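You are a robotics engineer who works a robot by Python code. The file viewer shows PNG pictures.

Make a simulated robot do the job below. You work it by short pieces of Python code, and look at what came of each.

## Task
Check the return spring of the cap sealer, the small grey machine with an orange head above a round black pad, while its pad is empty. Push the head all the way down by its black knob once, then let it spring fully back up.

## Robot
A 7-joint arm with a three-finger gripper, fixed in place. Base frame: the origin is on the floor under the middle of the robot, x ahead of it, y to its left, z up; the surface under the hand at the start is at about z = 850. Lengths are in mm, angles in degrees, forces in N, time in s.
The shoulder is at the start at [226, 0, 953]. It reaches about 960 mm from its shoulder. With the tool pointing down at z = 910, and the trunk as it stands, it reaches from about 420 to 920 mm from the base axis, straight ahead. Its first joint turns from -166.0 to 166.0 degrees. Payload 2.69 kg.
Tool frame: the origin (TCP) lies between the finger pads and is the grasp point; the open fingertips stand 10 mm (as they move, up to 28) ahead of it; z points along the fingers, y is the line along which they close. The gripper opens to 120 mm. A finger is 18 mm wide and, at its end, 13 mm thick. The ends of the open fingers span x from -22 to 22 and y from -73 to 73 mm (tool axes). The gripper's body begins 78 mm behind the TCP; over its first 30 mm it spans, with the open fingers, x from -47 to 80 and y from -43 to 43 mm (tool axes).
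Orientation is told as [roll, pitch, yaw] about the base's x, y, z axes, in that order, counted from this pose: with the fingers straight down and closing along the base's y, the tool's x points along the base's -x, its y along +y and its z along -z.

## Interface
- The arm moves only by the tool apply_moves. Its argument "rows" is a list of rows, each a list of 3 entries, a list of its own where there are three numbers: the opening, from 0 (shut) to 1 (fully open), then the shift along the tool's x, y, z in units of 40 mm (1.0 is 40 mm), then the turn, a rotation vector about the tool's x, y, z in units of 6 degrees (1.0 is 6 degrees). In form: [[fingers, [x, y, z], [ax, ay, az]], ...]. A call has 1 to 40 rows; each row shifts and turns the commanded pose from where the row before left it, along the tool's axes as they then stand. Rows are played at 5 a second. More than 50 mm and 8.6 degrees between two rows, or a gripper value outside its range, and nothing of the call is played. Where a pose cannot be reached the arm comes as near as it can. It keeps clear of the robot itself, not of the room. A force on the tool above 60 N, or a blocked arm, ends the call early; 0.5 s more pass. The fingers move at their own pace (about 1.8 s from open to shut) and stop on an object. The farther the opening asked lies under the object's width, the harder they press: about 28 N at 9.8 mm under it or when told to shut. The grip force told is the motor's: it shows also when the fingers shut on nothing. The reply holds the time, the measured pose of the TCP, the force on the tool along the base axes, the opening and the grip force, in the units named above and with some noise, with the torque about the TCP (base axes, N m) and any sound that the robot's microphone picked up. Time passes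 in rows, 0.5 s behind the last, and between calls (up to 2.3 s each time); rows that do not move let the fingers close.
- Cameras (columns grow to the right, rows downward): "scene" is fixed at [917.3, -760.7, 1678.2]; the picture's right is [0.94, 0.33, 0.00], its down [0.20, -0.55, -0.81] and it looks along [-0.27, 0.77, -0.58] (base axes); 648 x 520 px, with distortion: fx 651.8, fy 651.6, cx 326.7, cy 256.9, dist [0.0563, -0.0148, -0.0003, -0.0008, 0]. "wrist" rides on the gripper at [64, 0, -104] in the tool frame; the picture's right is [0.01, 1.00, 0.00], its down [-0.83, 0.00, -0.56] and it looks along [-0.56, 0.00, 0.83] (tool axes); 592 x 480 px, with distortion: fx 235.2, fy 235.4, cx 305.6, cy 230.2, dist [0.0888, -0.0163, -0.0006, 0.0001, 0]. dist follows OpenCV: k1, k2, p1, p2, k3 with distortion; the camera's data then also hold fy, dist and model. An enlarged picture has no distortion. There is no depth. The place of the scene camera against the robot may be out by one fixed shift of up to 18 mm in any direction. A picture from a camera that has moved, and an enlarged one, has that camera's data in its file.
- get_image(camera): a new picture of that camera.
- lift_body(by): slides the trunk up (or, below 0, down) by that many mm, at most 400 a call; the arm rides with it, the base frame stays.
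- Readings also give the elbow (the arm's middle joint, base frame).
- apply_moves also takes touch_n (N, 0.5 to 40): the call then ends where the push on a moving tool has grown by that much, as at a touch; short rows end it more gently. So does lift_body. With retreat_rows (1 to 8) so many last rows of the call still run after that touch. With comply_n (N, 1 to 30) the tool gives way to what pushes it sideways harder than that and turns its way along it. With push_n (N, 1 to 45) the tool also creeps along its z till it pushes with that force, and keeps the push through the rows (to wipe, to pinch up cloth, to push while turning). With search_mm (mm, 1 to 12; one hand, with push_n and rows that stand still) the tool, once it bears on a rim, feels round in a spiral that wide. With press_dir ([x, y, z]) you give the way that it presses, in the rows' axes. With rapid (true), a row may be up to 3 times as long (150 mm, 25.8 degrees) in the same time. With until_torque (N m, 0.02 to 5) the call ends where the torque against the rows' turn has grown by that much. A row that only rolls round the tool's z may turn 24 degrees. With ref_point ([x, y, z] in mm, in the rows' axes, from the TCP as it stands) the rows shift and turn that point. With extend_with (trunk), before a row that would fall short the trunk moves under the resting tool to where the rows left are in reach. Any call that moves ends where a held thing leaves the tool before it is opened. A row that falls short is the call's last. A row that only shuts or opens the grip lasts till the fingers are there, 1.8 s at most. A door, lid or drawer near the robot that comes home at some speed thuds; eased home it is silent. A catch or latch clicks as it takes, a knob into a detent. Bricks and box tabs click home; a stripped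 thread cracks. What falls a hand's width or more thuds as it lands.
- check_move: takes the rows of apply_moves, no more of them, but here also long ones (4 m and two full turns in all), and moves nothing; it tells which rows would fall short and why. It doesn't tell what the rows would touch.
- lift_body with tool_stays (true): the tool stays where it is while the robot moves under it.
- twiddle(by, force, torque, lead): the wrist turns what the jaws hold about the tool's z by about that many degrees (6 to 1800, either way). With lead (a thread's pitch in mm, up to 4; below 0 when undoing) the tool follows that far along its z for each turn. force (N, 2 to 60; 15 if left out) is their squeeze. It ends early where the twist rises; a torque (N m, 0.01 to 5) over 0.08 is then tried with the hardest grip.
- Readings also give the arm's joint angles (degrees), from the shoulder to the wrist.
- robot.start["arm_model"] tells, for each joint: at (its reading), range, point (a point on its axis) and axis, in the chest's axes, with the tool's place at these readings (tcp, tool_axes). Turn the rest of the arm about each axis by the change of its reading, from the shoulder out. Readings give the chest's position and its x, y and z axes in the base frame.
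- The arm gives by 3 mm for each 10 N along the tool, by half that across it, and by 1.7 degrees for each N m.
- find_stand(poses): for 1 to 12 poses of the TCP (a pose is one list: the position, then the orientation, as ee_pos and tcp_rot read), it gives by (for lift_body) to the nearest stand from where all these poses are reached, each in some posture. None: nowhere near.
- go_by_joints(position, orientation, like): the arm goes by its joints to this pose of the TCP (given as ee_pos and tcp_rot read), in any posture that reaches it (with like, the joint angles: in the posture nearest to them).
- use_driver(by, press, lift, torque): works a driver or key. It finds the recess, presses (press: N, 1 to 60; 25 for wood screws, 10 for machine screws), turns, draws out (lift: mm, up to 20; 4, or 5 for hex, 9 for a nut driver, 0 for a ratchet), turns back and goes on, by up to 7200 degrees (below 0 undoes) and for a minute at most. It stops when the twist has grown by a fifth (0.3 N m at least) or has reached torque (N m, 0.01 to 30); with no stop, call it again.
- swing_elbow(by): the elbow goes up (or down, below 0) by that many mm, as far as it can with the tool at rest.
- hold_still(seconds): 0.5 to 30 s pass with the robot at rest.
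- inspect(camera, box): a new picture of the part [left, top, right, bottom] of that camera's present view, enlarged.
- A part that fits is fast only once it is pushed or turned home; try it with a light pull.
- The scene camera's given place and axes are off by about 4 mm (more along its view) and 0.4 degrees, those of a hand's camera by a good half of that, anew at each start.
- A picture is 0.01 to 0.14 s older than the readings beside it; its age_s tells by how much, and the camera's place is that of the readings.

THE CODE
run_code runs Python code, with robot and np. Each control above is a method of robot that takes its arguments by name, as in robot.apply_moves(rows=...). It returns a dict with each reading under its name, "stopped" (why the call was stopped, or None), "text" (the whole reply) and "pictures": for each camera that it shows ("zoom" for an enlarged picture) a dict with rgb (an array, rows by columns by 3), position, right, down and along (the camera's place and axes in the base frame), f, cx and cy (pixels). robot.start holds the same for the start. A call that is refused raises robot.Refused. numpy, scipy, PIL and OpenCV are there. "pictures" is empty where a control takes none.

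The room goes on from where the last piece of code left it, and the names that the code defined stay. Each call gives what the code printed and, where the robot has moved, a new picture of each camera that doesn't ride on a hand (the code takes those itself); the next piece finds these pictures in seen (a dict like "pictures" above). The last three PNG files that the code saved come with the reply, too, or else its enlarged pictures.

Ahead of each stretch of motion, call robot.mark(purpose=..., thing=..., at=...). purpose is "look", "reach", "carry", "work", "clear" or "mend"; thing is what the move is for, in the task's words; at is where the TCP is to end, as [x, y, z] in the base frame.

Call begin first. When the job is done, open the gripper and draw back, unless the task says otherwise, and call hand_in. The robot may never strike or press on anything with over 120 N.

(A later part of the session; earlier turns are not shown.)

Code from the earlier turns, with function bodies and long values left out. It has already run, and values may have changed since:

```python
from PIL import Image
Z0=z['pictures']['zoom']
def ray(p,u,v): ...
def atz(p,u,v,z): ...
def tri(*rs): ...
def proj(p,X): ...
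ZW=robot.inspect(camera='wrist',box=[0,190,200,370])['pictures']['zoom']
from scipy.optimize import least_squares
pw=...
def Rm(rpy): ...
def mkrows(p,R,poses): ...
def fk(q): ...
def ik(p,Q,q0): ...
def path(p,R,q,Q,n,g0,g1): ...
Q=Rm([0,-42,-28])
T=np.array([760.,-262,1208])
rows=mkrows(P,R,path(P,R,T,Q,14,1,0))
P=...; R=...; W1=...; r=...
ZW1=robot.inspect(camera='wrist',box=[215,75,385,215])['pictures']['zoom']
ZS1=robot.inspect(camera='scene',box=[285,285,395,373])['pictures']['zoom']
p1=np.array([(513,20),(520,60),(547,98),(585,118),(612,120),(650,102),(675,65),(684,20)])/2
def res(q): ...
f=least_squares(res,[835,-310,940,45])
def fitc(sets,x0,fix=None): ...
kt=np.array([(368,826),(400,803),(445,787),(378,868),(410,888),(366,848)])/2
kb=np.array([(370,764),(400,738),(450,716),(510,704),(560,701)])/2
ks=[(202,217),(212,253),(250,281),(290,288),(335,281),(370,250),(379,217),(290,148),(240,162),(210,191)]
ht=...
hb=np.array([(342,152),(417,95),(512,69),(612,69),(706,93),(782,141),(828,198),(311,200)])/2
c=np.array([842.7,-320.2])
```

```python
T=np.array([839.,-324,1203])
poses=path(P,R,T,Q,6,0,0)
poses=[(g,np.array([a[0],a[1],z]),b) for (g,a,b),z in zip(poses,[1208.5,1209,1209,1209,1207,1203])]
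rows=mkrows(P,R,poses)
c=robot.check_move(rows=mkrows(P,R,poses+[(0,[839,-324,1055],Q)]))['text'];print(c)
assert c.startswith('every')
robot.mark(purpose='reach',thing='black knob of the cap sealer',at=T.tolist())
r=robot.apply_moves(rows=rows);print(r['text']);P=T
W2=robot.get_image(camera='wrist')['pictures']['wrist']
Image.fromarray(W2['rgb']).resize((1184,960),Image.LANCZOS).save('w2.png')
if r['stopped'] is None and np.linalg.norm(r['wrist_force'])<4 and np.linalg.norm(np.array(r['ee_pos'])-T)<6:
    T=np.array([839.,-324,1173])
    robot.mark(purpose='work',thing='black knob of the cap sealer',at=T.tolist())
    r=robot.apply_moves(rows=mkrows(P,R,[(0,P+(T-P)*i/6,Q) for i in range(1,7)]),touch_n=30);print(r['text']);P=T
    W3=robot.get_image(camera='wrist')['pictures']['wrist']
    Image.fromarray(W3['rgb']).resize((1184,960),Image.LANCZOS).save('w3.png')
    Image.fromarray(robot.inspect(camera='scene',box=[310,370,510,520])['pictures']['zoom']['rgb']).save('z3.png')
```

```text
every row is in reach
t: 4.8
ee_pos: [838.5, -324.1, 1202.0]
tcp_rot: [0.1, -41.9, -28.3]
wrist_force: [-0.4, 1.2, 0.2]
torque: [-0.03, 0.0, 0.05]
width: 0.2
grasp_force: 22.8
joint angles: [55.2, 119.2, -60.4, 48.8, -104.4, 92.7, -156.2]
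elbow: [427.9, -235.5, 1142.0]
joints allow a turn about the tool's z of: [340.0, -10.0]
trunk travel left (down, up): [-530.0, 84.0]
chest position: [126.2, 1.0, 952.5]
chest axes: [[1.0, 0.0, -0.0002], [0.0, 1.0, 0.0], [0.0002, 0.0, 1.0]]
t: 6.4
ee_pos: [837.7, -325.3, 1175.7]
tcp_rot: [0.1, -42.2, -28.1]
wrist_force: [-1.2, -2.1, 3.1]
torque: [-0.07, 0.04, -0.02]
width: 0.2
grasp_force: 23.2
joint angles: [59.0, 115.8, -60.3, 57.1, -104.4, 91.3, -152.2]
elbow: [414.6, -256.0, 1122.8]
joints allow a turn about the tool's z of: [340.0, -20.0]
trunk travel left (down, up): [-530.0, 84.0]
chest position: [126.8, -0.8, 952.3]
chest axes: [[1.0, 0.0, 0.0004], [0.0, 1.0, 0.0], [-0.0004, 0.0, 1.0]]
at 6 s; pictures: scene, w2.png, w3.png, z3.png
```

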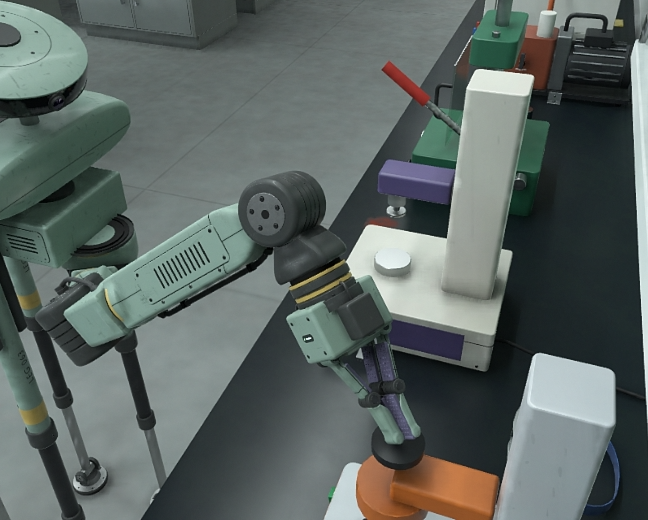

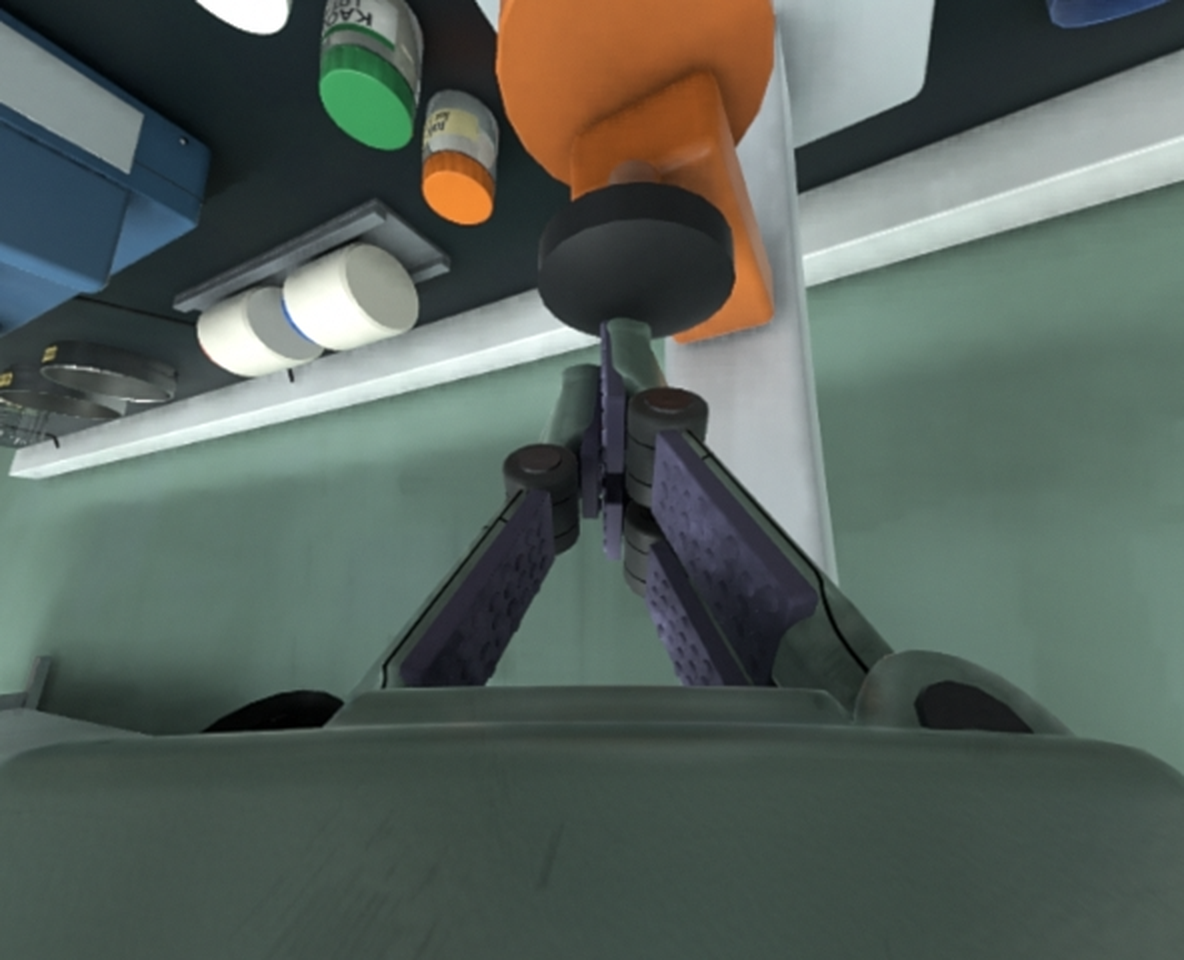

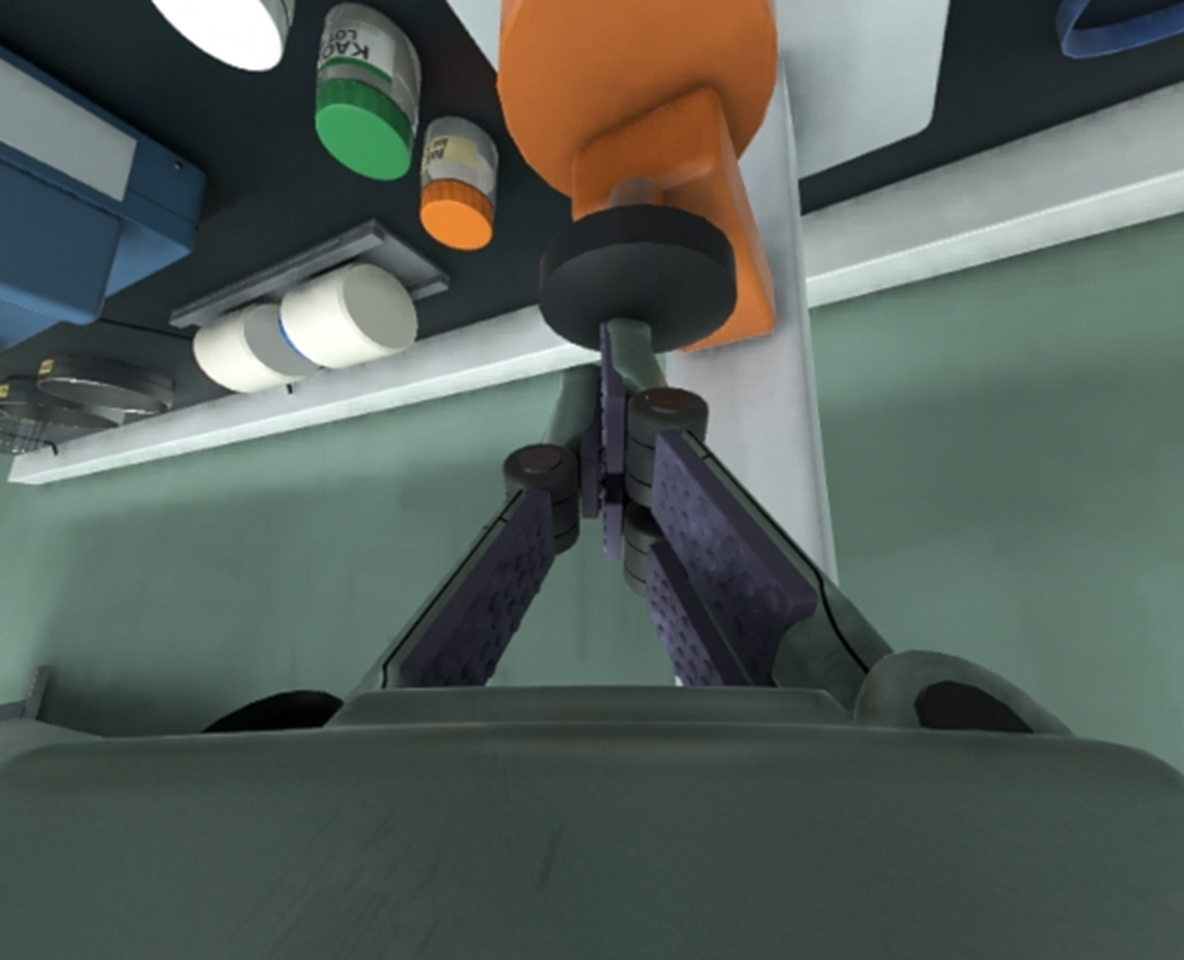

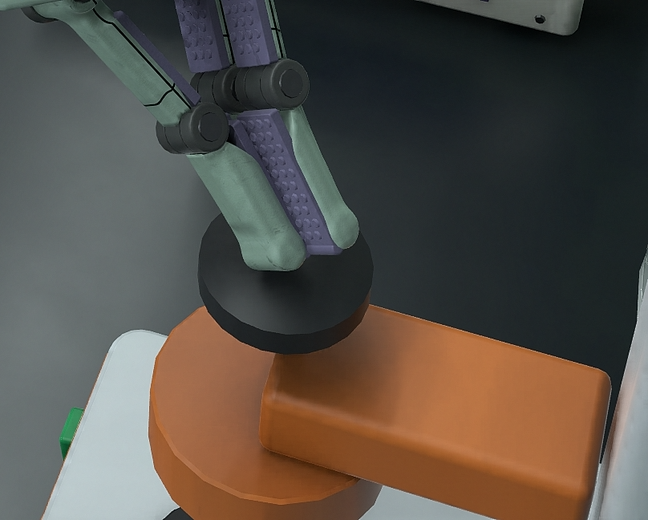

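```python
T=np.array([839.,-324,1057])
robot.mark(purpose='work',thing='black knob of the cap sealer',at=T.tolist())
n=29
r=robot.apply_moves(rows=mkrows(P,R,[(0,P+(T-P)*i/n,Q) for i in range(1,n+1)]),touch_n=16);print(r['text'])
W4=robot.get_image(camera='wrist')['pictures']['wrist']
Image.fromarray(W4['rgb']).resize((1184,960),Image.LANCZOS).save('w4.png')
Z4=robot.inspect(camera='scene',box=[310,370,510,520])['pictures']['zoom']
Image.fromarray(Z4['rgb']).save('z4.png')
```

```text
t: 9.5
ee_pos: [837.5, -325.6, 1139.1]
tcp_rot: [0.4, -42.9, -28.3]
wrist_force: [0.5, -1.5, 7.7]
torque: [-0.04, -0.05, 0.02]
width: 0.2
grasp_force: 22.7
joint angles: [62.9, 112.0, -60.9, 65.7, -104.9, 89.0, -147.9]
elbow: [401.6, -277.5, 1104.6]
joints allow a turn about the tool's z of: [340.0, -20.0]
trunk travel left (down, up): [-530.0, 83.0]
chest position: [126.7, -0.7, 952.2]
chest axes: [[1.0, 0.0, 0.0006], [0.0, 1.0, -0.0002], [-0.0006, 0.0002, 1.0]]
stopped in row 13: the force on the tool changed by as much as was asked; the commanded pose now lies on the row's line, as far along as the tool got
at 10 s; pictures: scene, w4.png, z4.png
```

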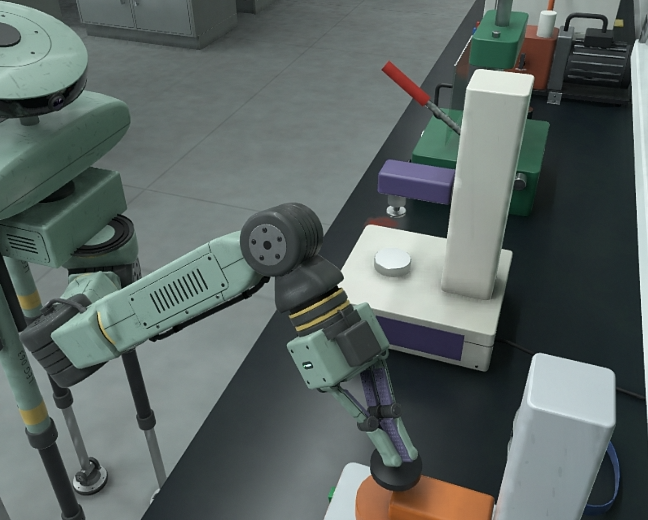

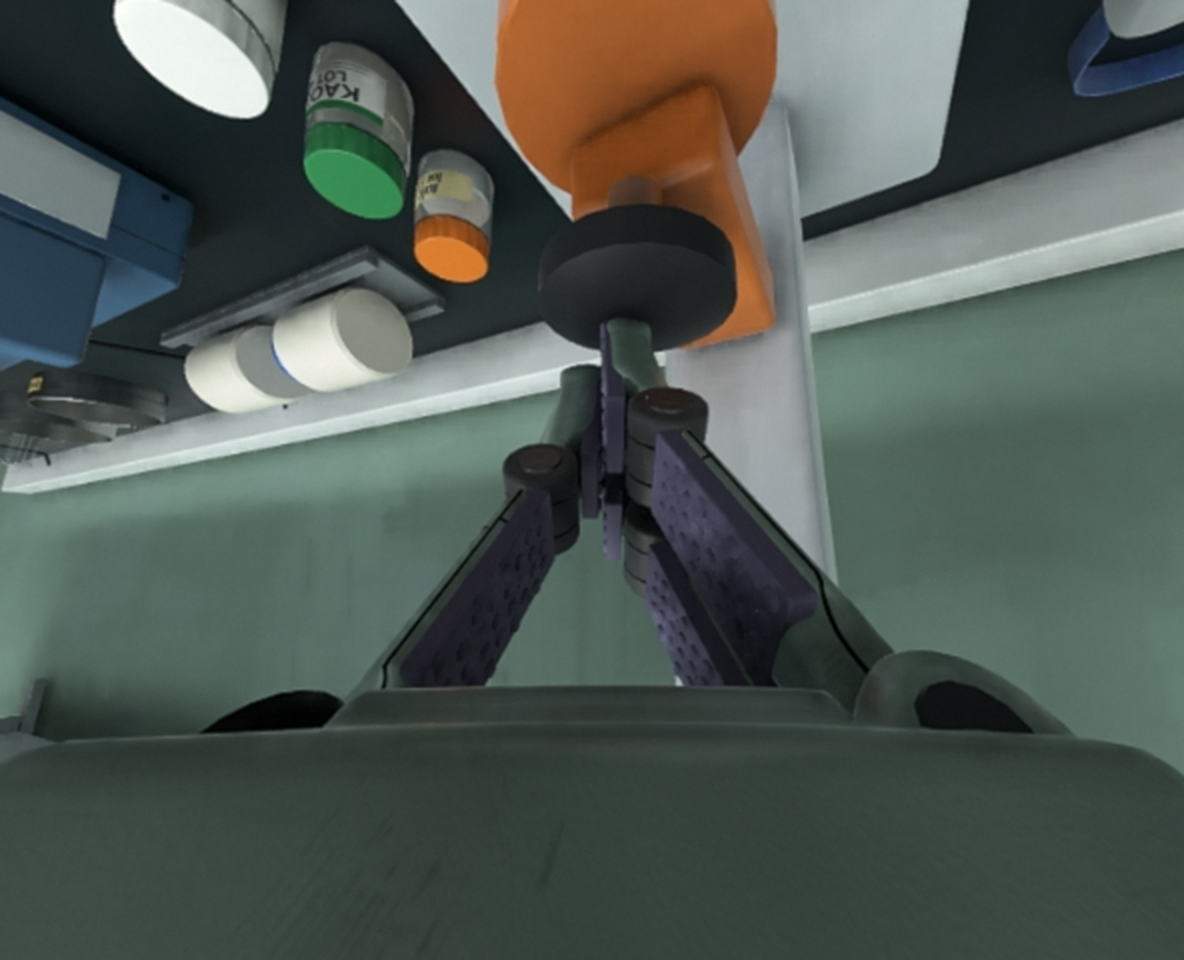

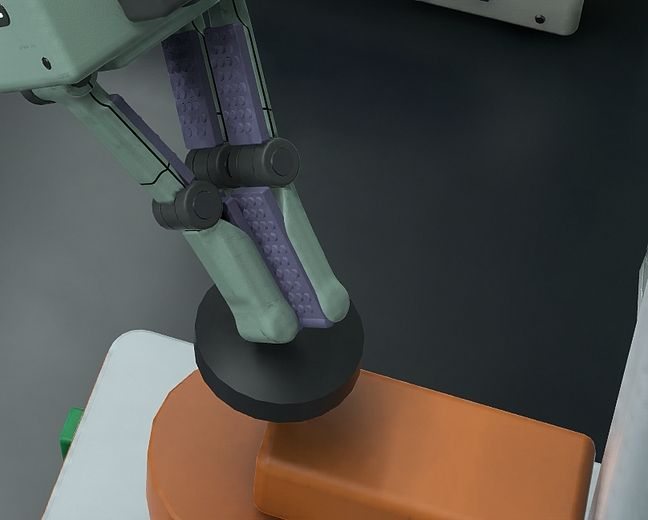

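```python
P=np.array([839.,-324,r['ee_pos'][2]]);T=P-[0,0,7]
robot.mark(purpose='work',thing='black knob of the cap sealer',at=T.tolist())
r=robot.apply_moves(rows=mkrows(P,R,[(0,P+(T-P)*i/4,Q) for i in range(1,5)]),touch_n=30);print(r['text']);P=T
Z5=robot.inspect(camera='scene',box=[310,370,510,520])['pictures']['zoom']
Image.fromarray(np.hstack([Z4['rgb'],Z5['rgb']])).save('z5.png')
```

```text
t: 10.5
ee_pos: [837.5, -324.0, 1137.8]
tcp_rot: [0.4, -43.0, -28.3]
wrist_force: [5.6, -4.0, 15.3]
torque: [-0.14, -0.24, -0.05]
width: 0.2
grasp_force: 22.8
joint angles: [63.2, 111.7, -61.0, 66.4, -105.0, 88.7, -147.5]
elbow: [400.4, -278.0, 1101.8]
joints allow a turn about the tool's z of: [340.0, -20.0]
trunk travel left (down, up): [-530.0, 83.0]
chest position: [126.5, -0.7, 952.5]
chest axes: [[1.0, 0.0, 0.0009], [0.0, 1.0, -0.0002], [-0.0009, 0.0002, 1.0]]
at 11 s; pictures: scene, z5.png
```

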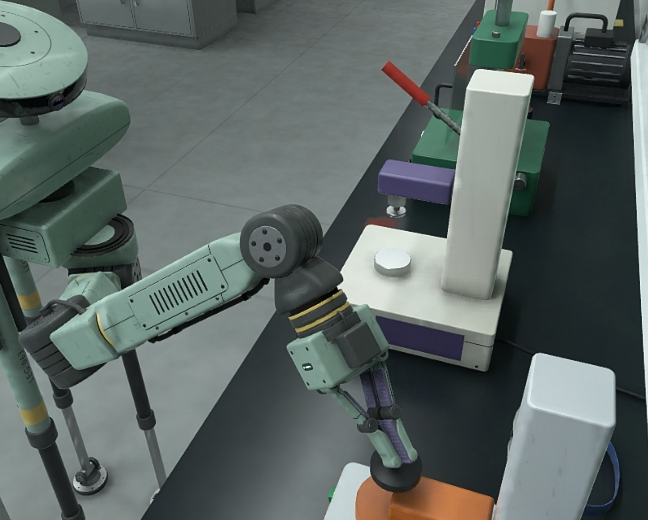

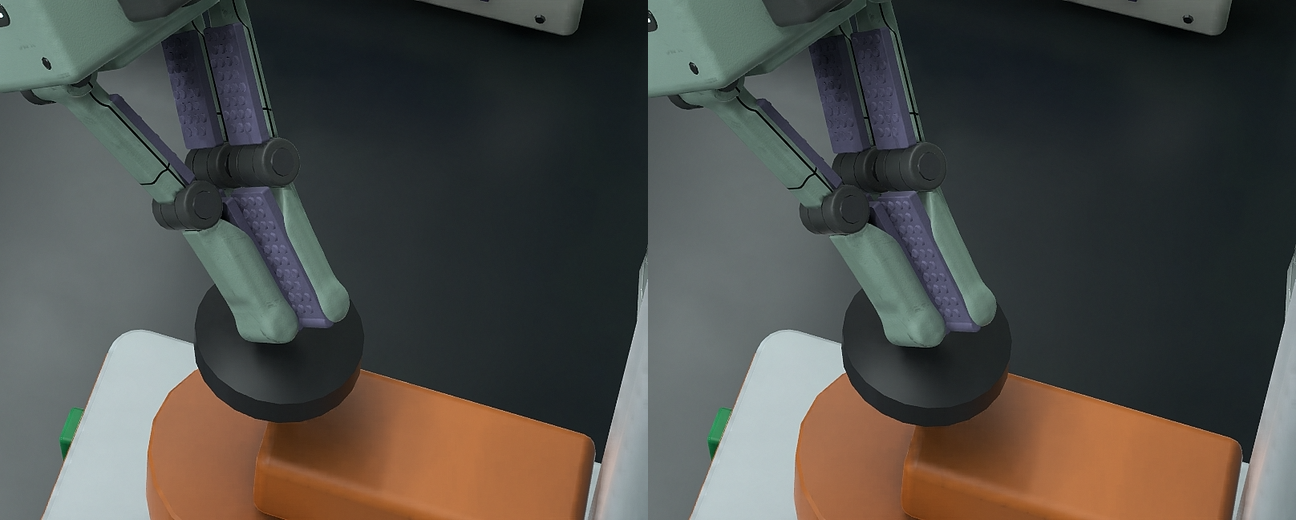

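```python
T=P-[0,0,4]
robot.mark(purpose='work',thing='black knob of the cap sealer',at=T.tolist())
r=robot.apply_moves(rows=mkrows(P,R,[(0,P+(T-P)*i/2,Q) for i in range(1,3)]),touch_n=25);print(r['text']);P=T
Z6=robot.inspect(camera='scene',box=[310,370,510,520])['pictures']['zoom']
Image.fromarray(np.hstack([Z5['rgb'],Z6['rgb']])).save('z6.png')
def edge(Z):
    a=Z['rgb'].astype(float);d=(a[...,0]-a[...,2])[:,440:560];vs=[]
    for c in d.T:
        i=np.argmax(c>50);vs.append(i-1+(50-c[i-1])/(c[i]-c[i-1]))
    v=np.mean(vs);o,dd=ray(Z,499.5,v);return round(v,2),round((o+dd*(-308-o[1])/dd[1])[2],2)
for Z in (Z0,Z4,Z5,Z6):print(edge(Z))
```

```text
t: 11.1
ee_pos: [837.4, -323.8, 1137.7]
tcp_rot: [0.0, -43.3, -28.1]
wrist_force: [6.2, -5.5, 22.0]
torque: [-0.19, -0.23, -0.02]
width: 0.2
grasp_force: 22.7
joint angles: [63.3, 111.6, -61.1, 66.7, -105.2, 88.6, -147.3]
elbow: [399.4, -281.0, 1101.5]
joints allow a turn about the tool's z of: [340.0, -20.0]
trunk travel left (down, up): [-530.0, 83.0]
chest position: [125.0, 0.2, 953.7]
chest axes: [[1.0, 0.0, 0.0015], [0.0, 1.0, -0.0003], [-0.0015, 0.0003, 1.0]]
(np.float64(295.23), np.float64(1122.29))
(np.float64(409.16), np.float64(1066.03))
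(np.float64(413.13), np.float64(1063.97))
(np.float64(413.13), np.float64(1063.97))
at 11 s; pictures: scene, z6.png
```

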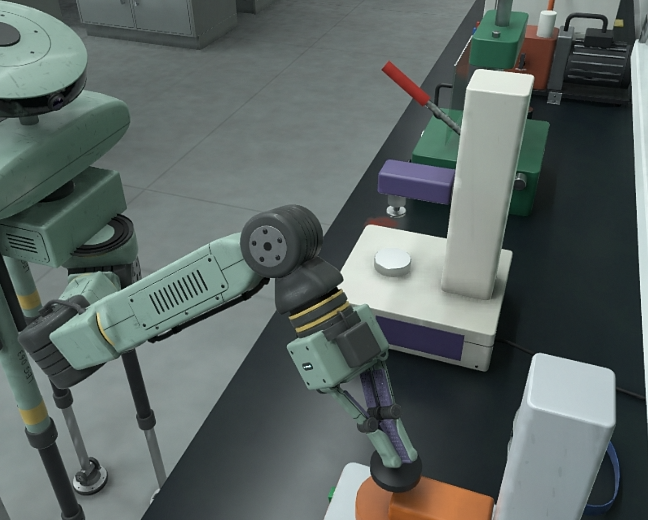

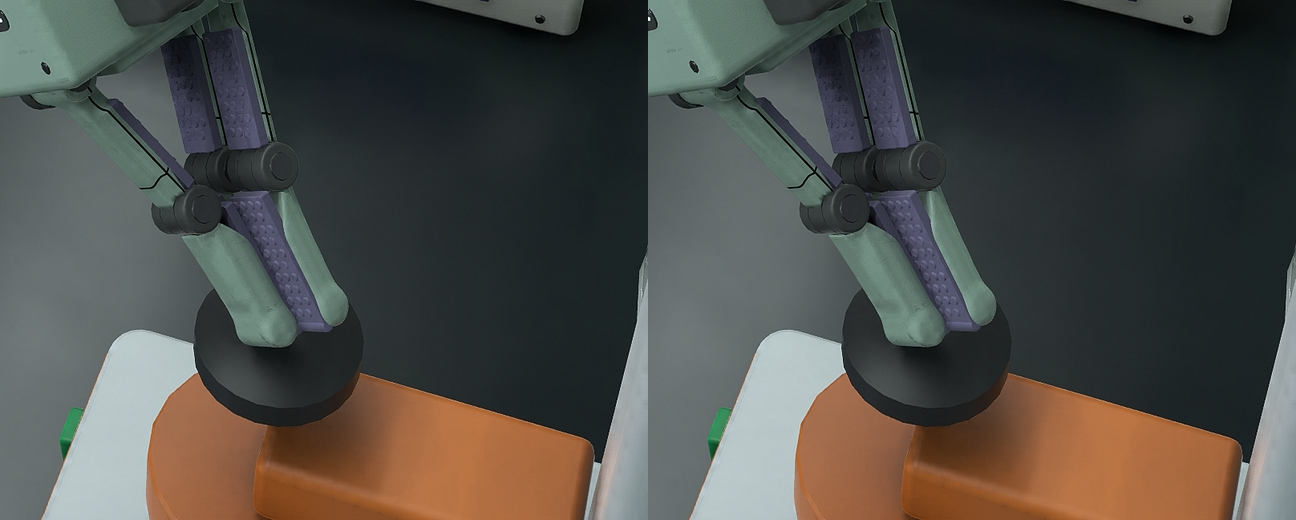

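```python
poses=[(0,[839,-324,z],Q) for z in (1134,1144,1156,1168,1180,1192,1204)]
poses+=[(0,[834,-321.5,1215],Q),(0.15,[821,-314.5,1223],Q),(0.3,[803,-305,1228],Q),(0.45,[782,-294,1231],Q),(0.6,[762,-283,1233],Q),(0.75,[745,-274,1234],Q),(0.9,[734,-268,1235],Q),(1,[730,-266,1235],Q)]
rows=mkrows(P,R,poses)
c=robot.check_move(rows=rows)['text'];print(c)
assert c.startswith('every')
robot.mark(purpose='clear',thing='black knob of the cap sealer',at=[730,-266,1235])
r=robot.apply_moves(rows=rows);print(r['text'])
Z7=robot.inspect(camera='scene',box=[310,370,510,520])['pictures']['zoom']
Image.fromarray(np.hstack([Z0['rgb'],Z7['rgb']])).save('z7.png')
print(edge(Z0),edge(Z7))
W7=robot.get_image(camera='wrist')['pictures']['wrist']
Image.fromarray(W7['rgb']).resize((1184,960),Image.LANCZOS).save('w7.png')
```

```text
every row is in reach
t: 14.4
ee_pos: [728.0, -267.4, 1232.8]
tcp_rot: [0.0, -42.4, -28.0]
wrist_force: [-0.1, -0.5, -0.2]
torque: [-0.01, -0.01, 0.01]
width: 119.7
grasp_force: 0.0
joint angles: [70.7, 118.9, -47.8, 75.7, -98.2, 103.3, -142.4]
elbow: [350.4, -273.9, 1144.9]
joints allow a turn about the tool's z of: [310.0, -30.0]
trunk travel left (down, up): [-530.0, 83.0]
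chest position: [125.0, -0.2, 952.4]
chest axes: [[1.0, 0.0, 0.0001], [0.0, 1.0, -0.0002], [-0.0001, 0.0002, 1.0]]
(np.float64(295.23), np.float64(1122.29)) (np.float64(295.34), np.float64(1122.23))
at 14 s; pictures: scene, z7.png, w7.png
```

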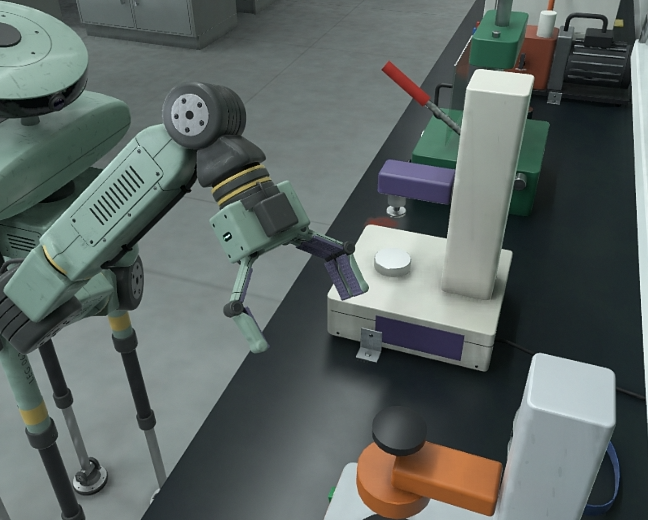

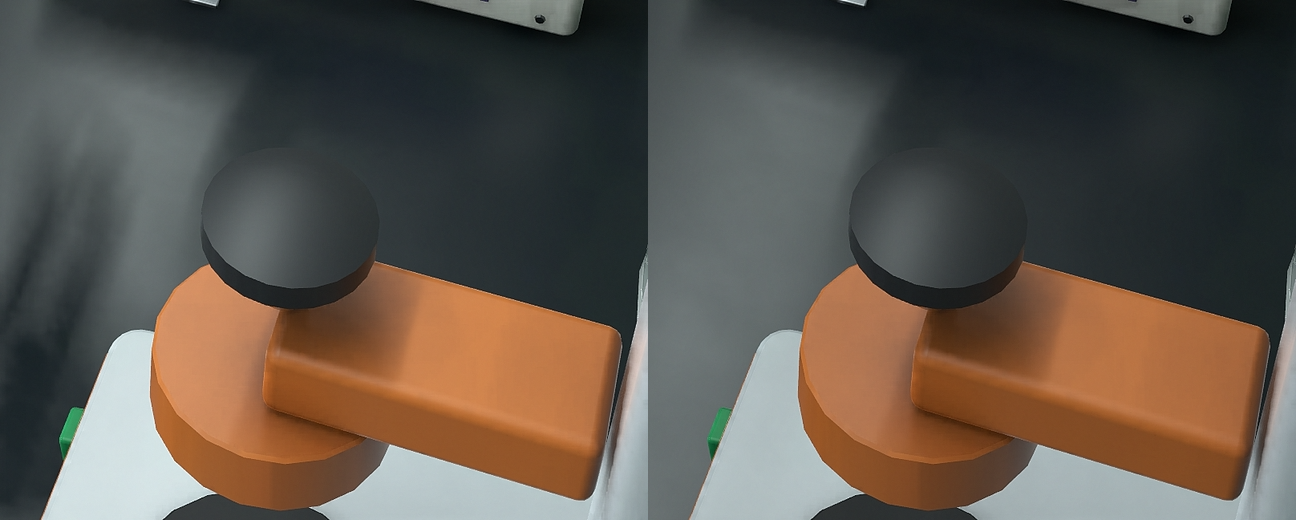

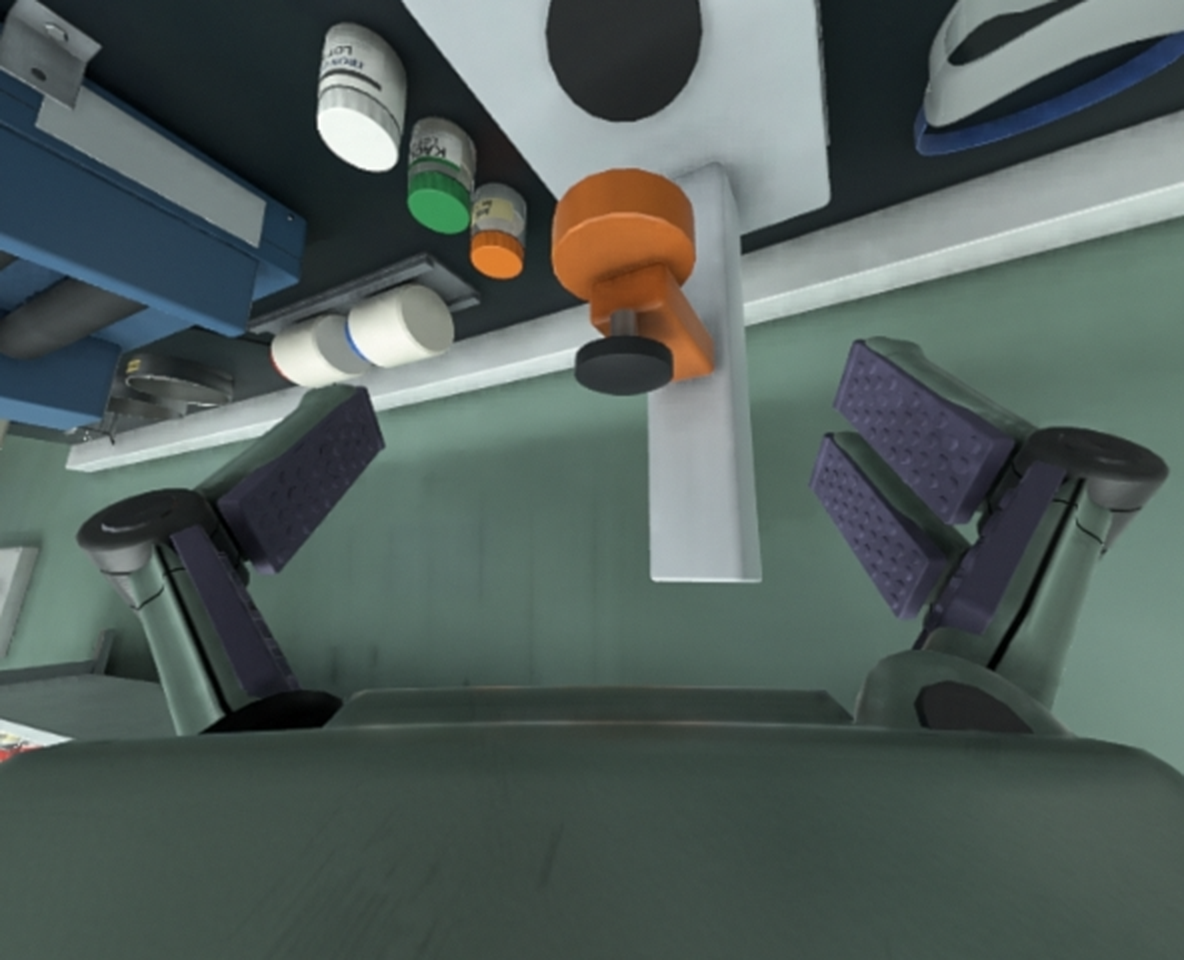

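Request:
hand_in()

```text
Handed in.
```

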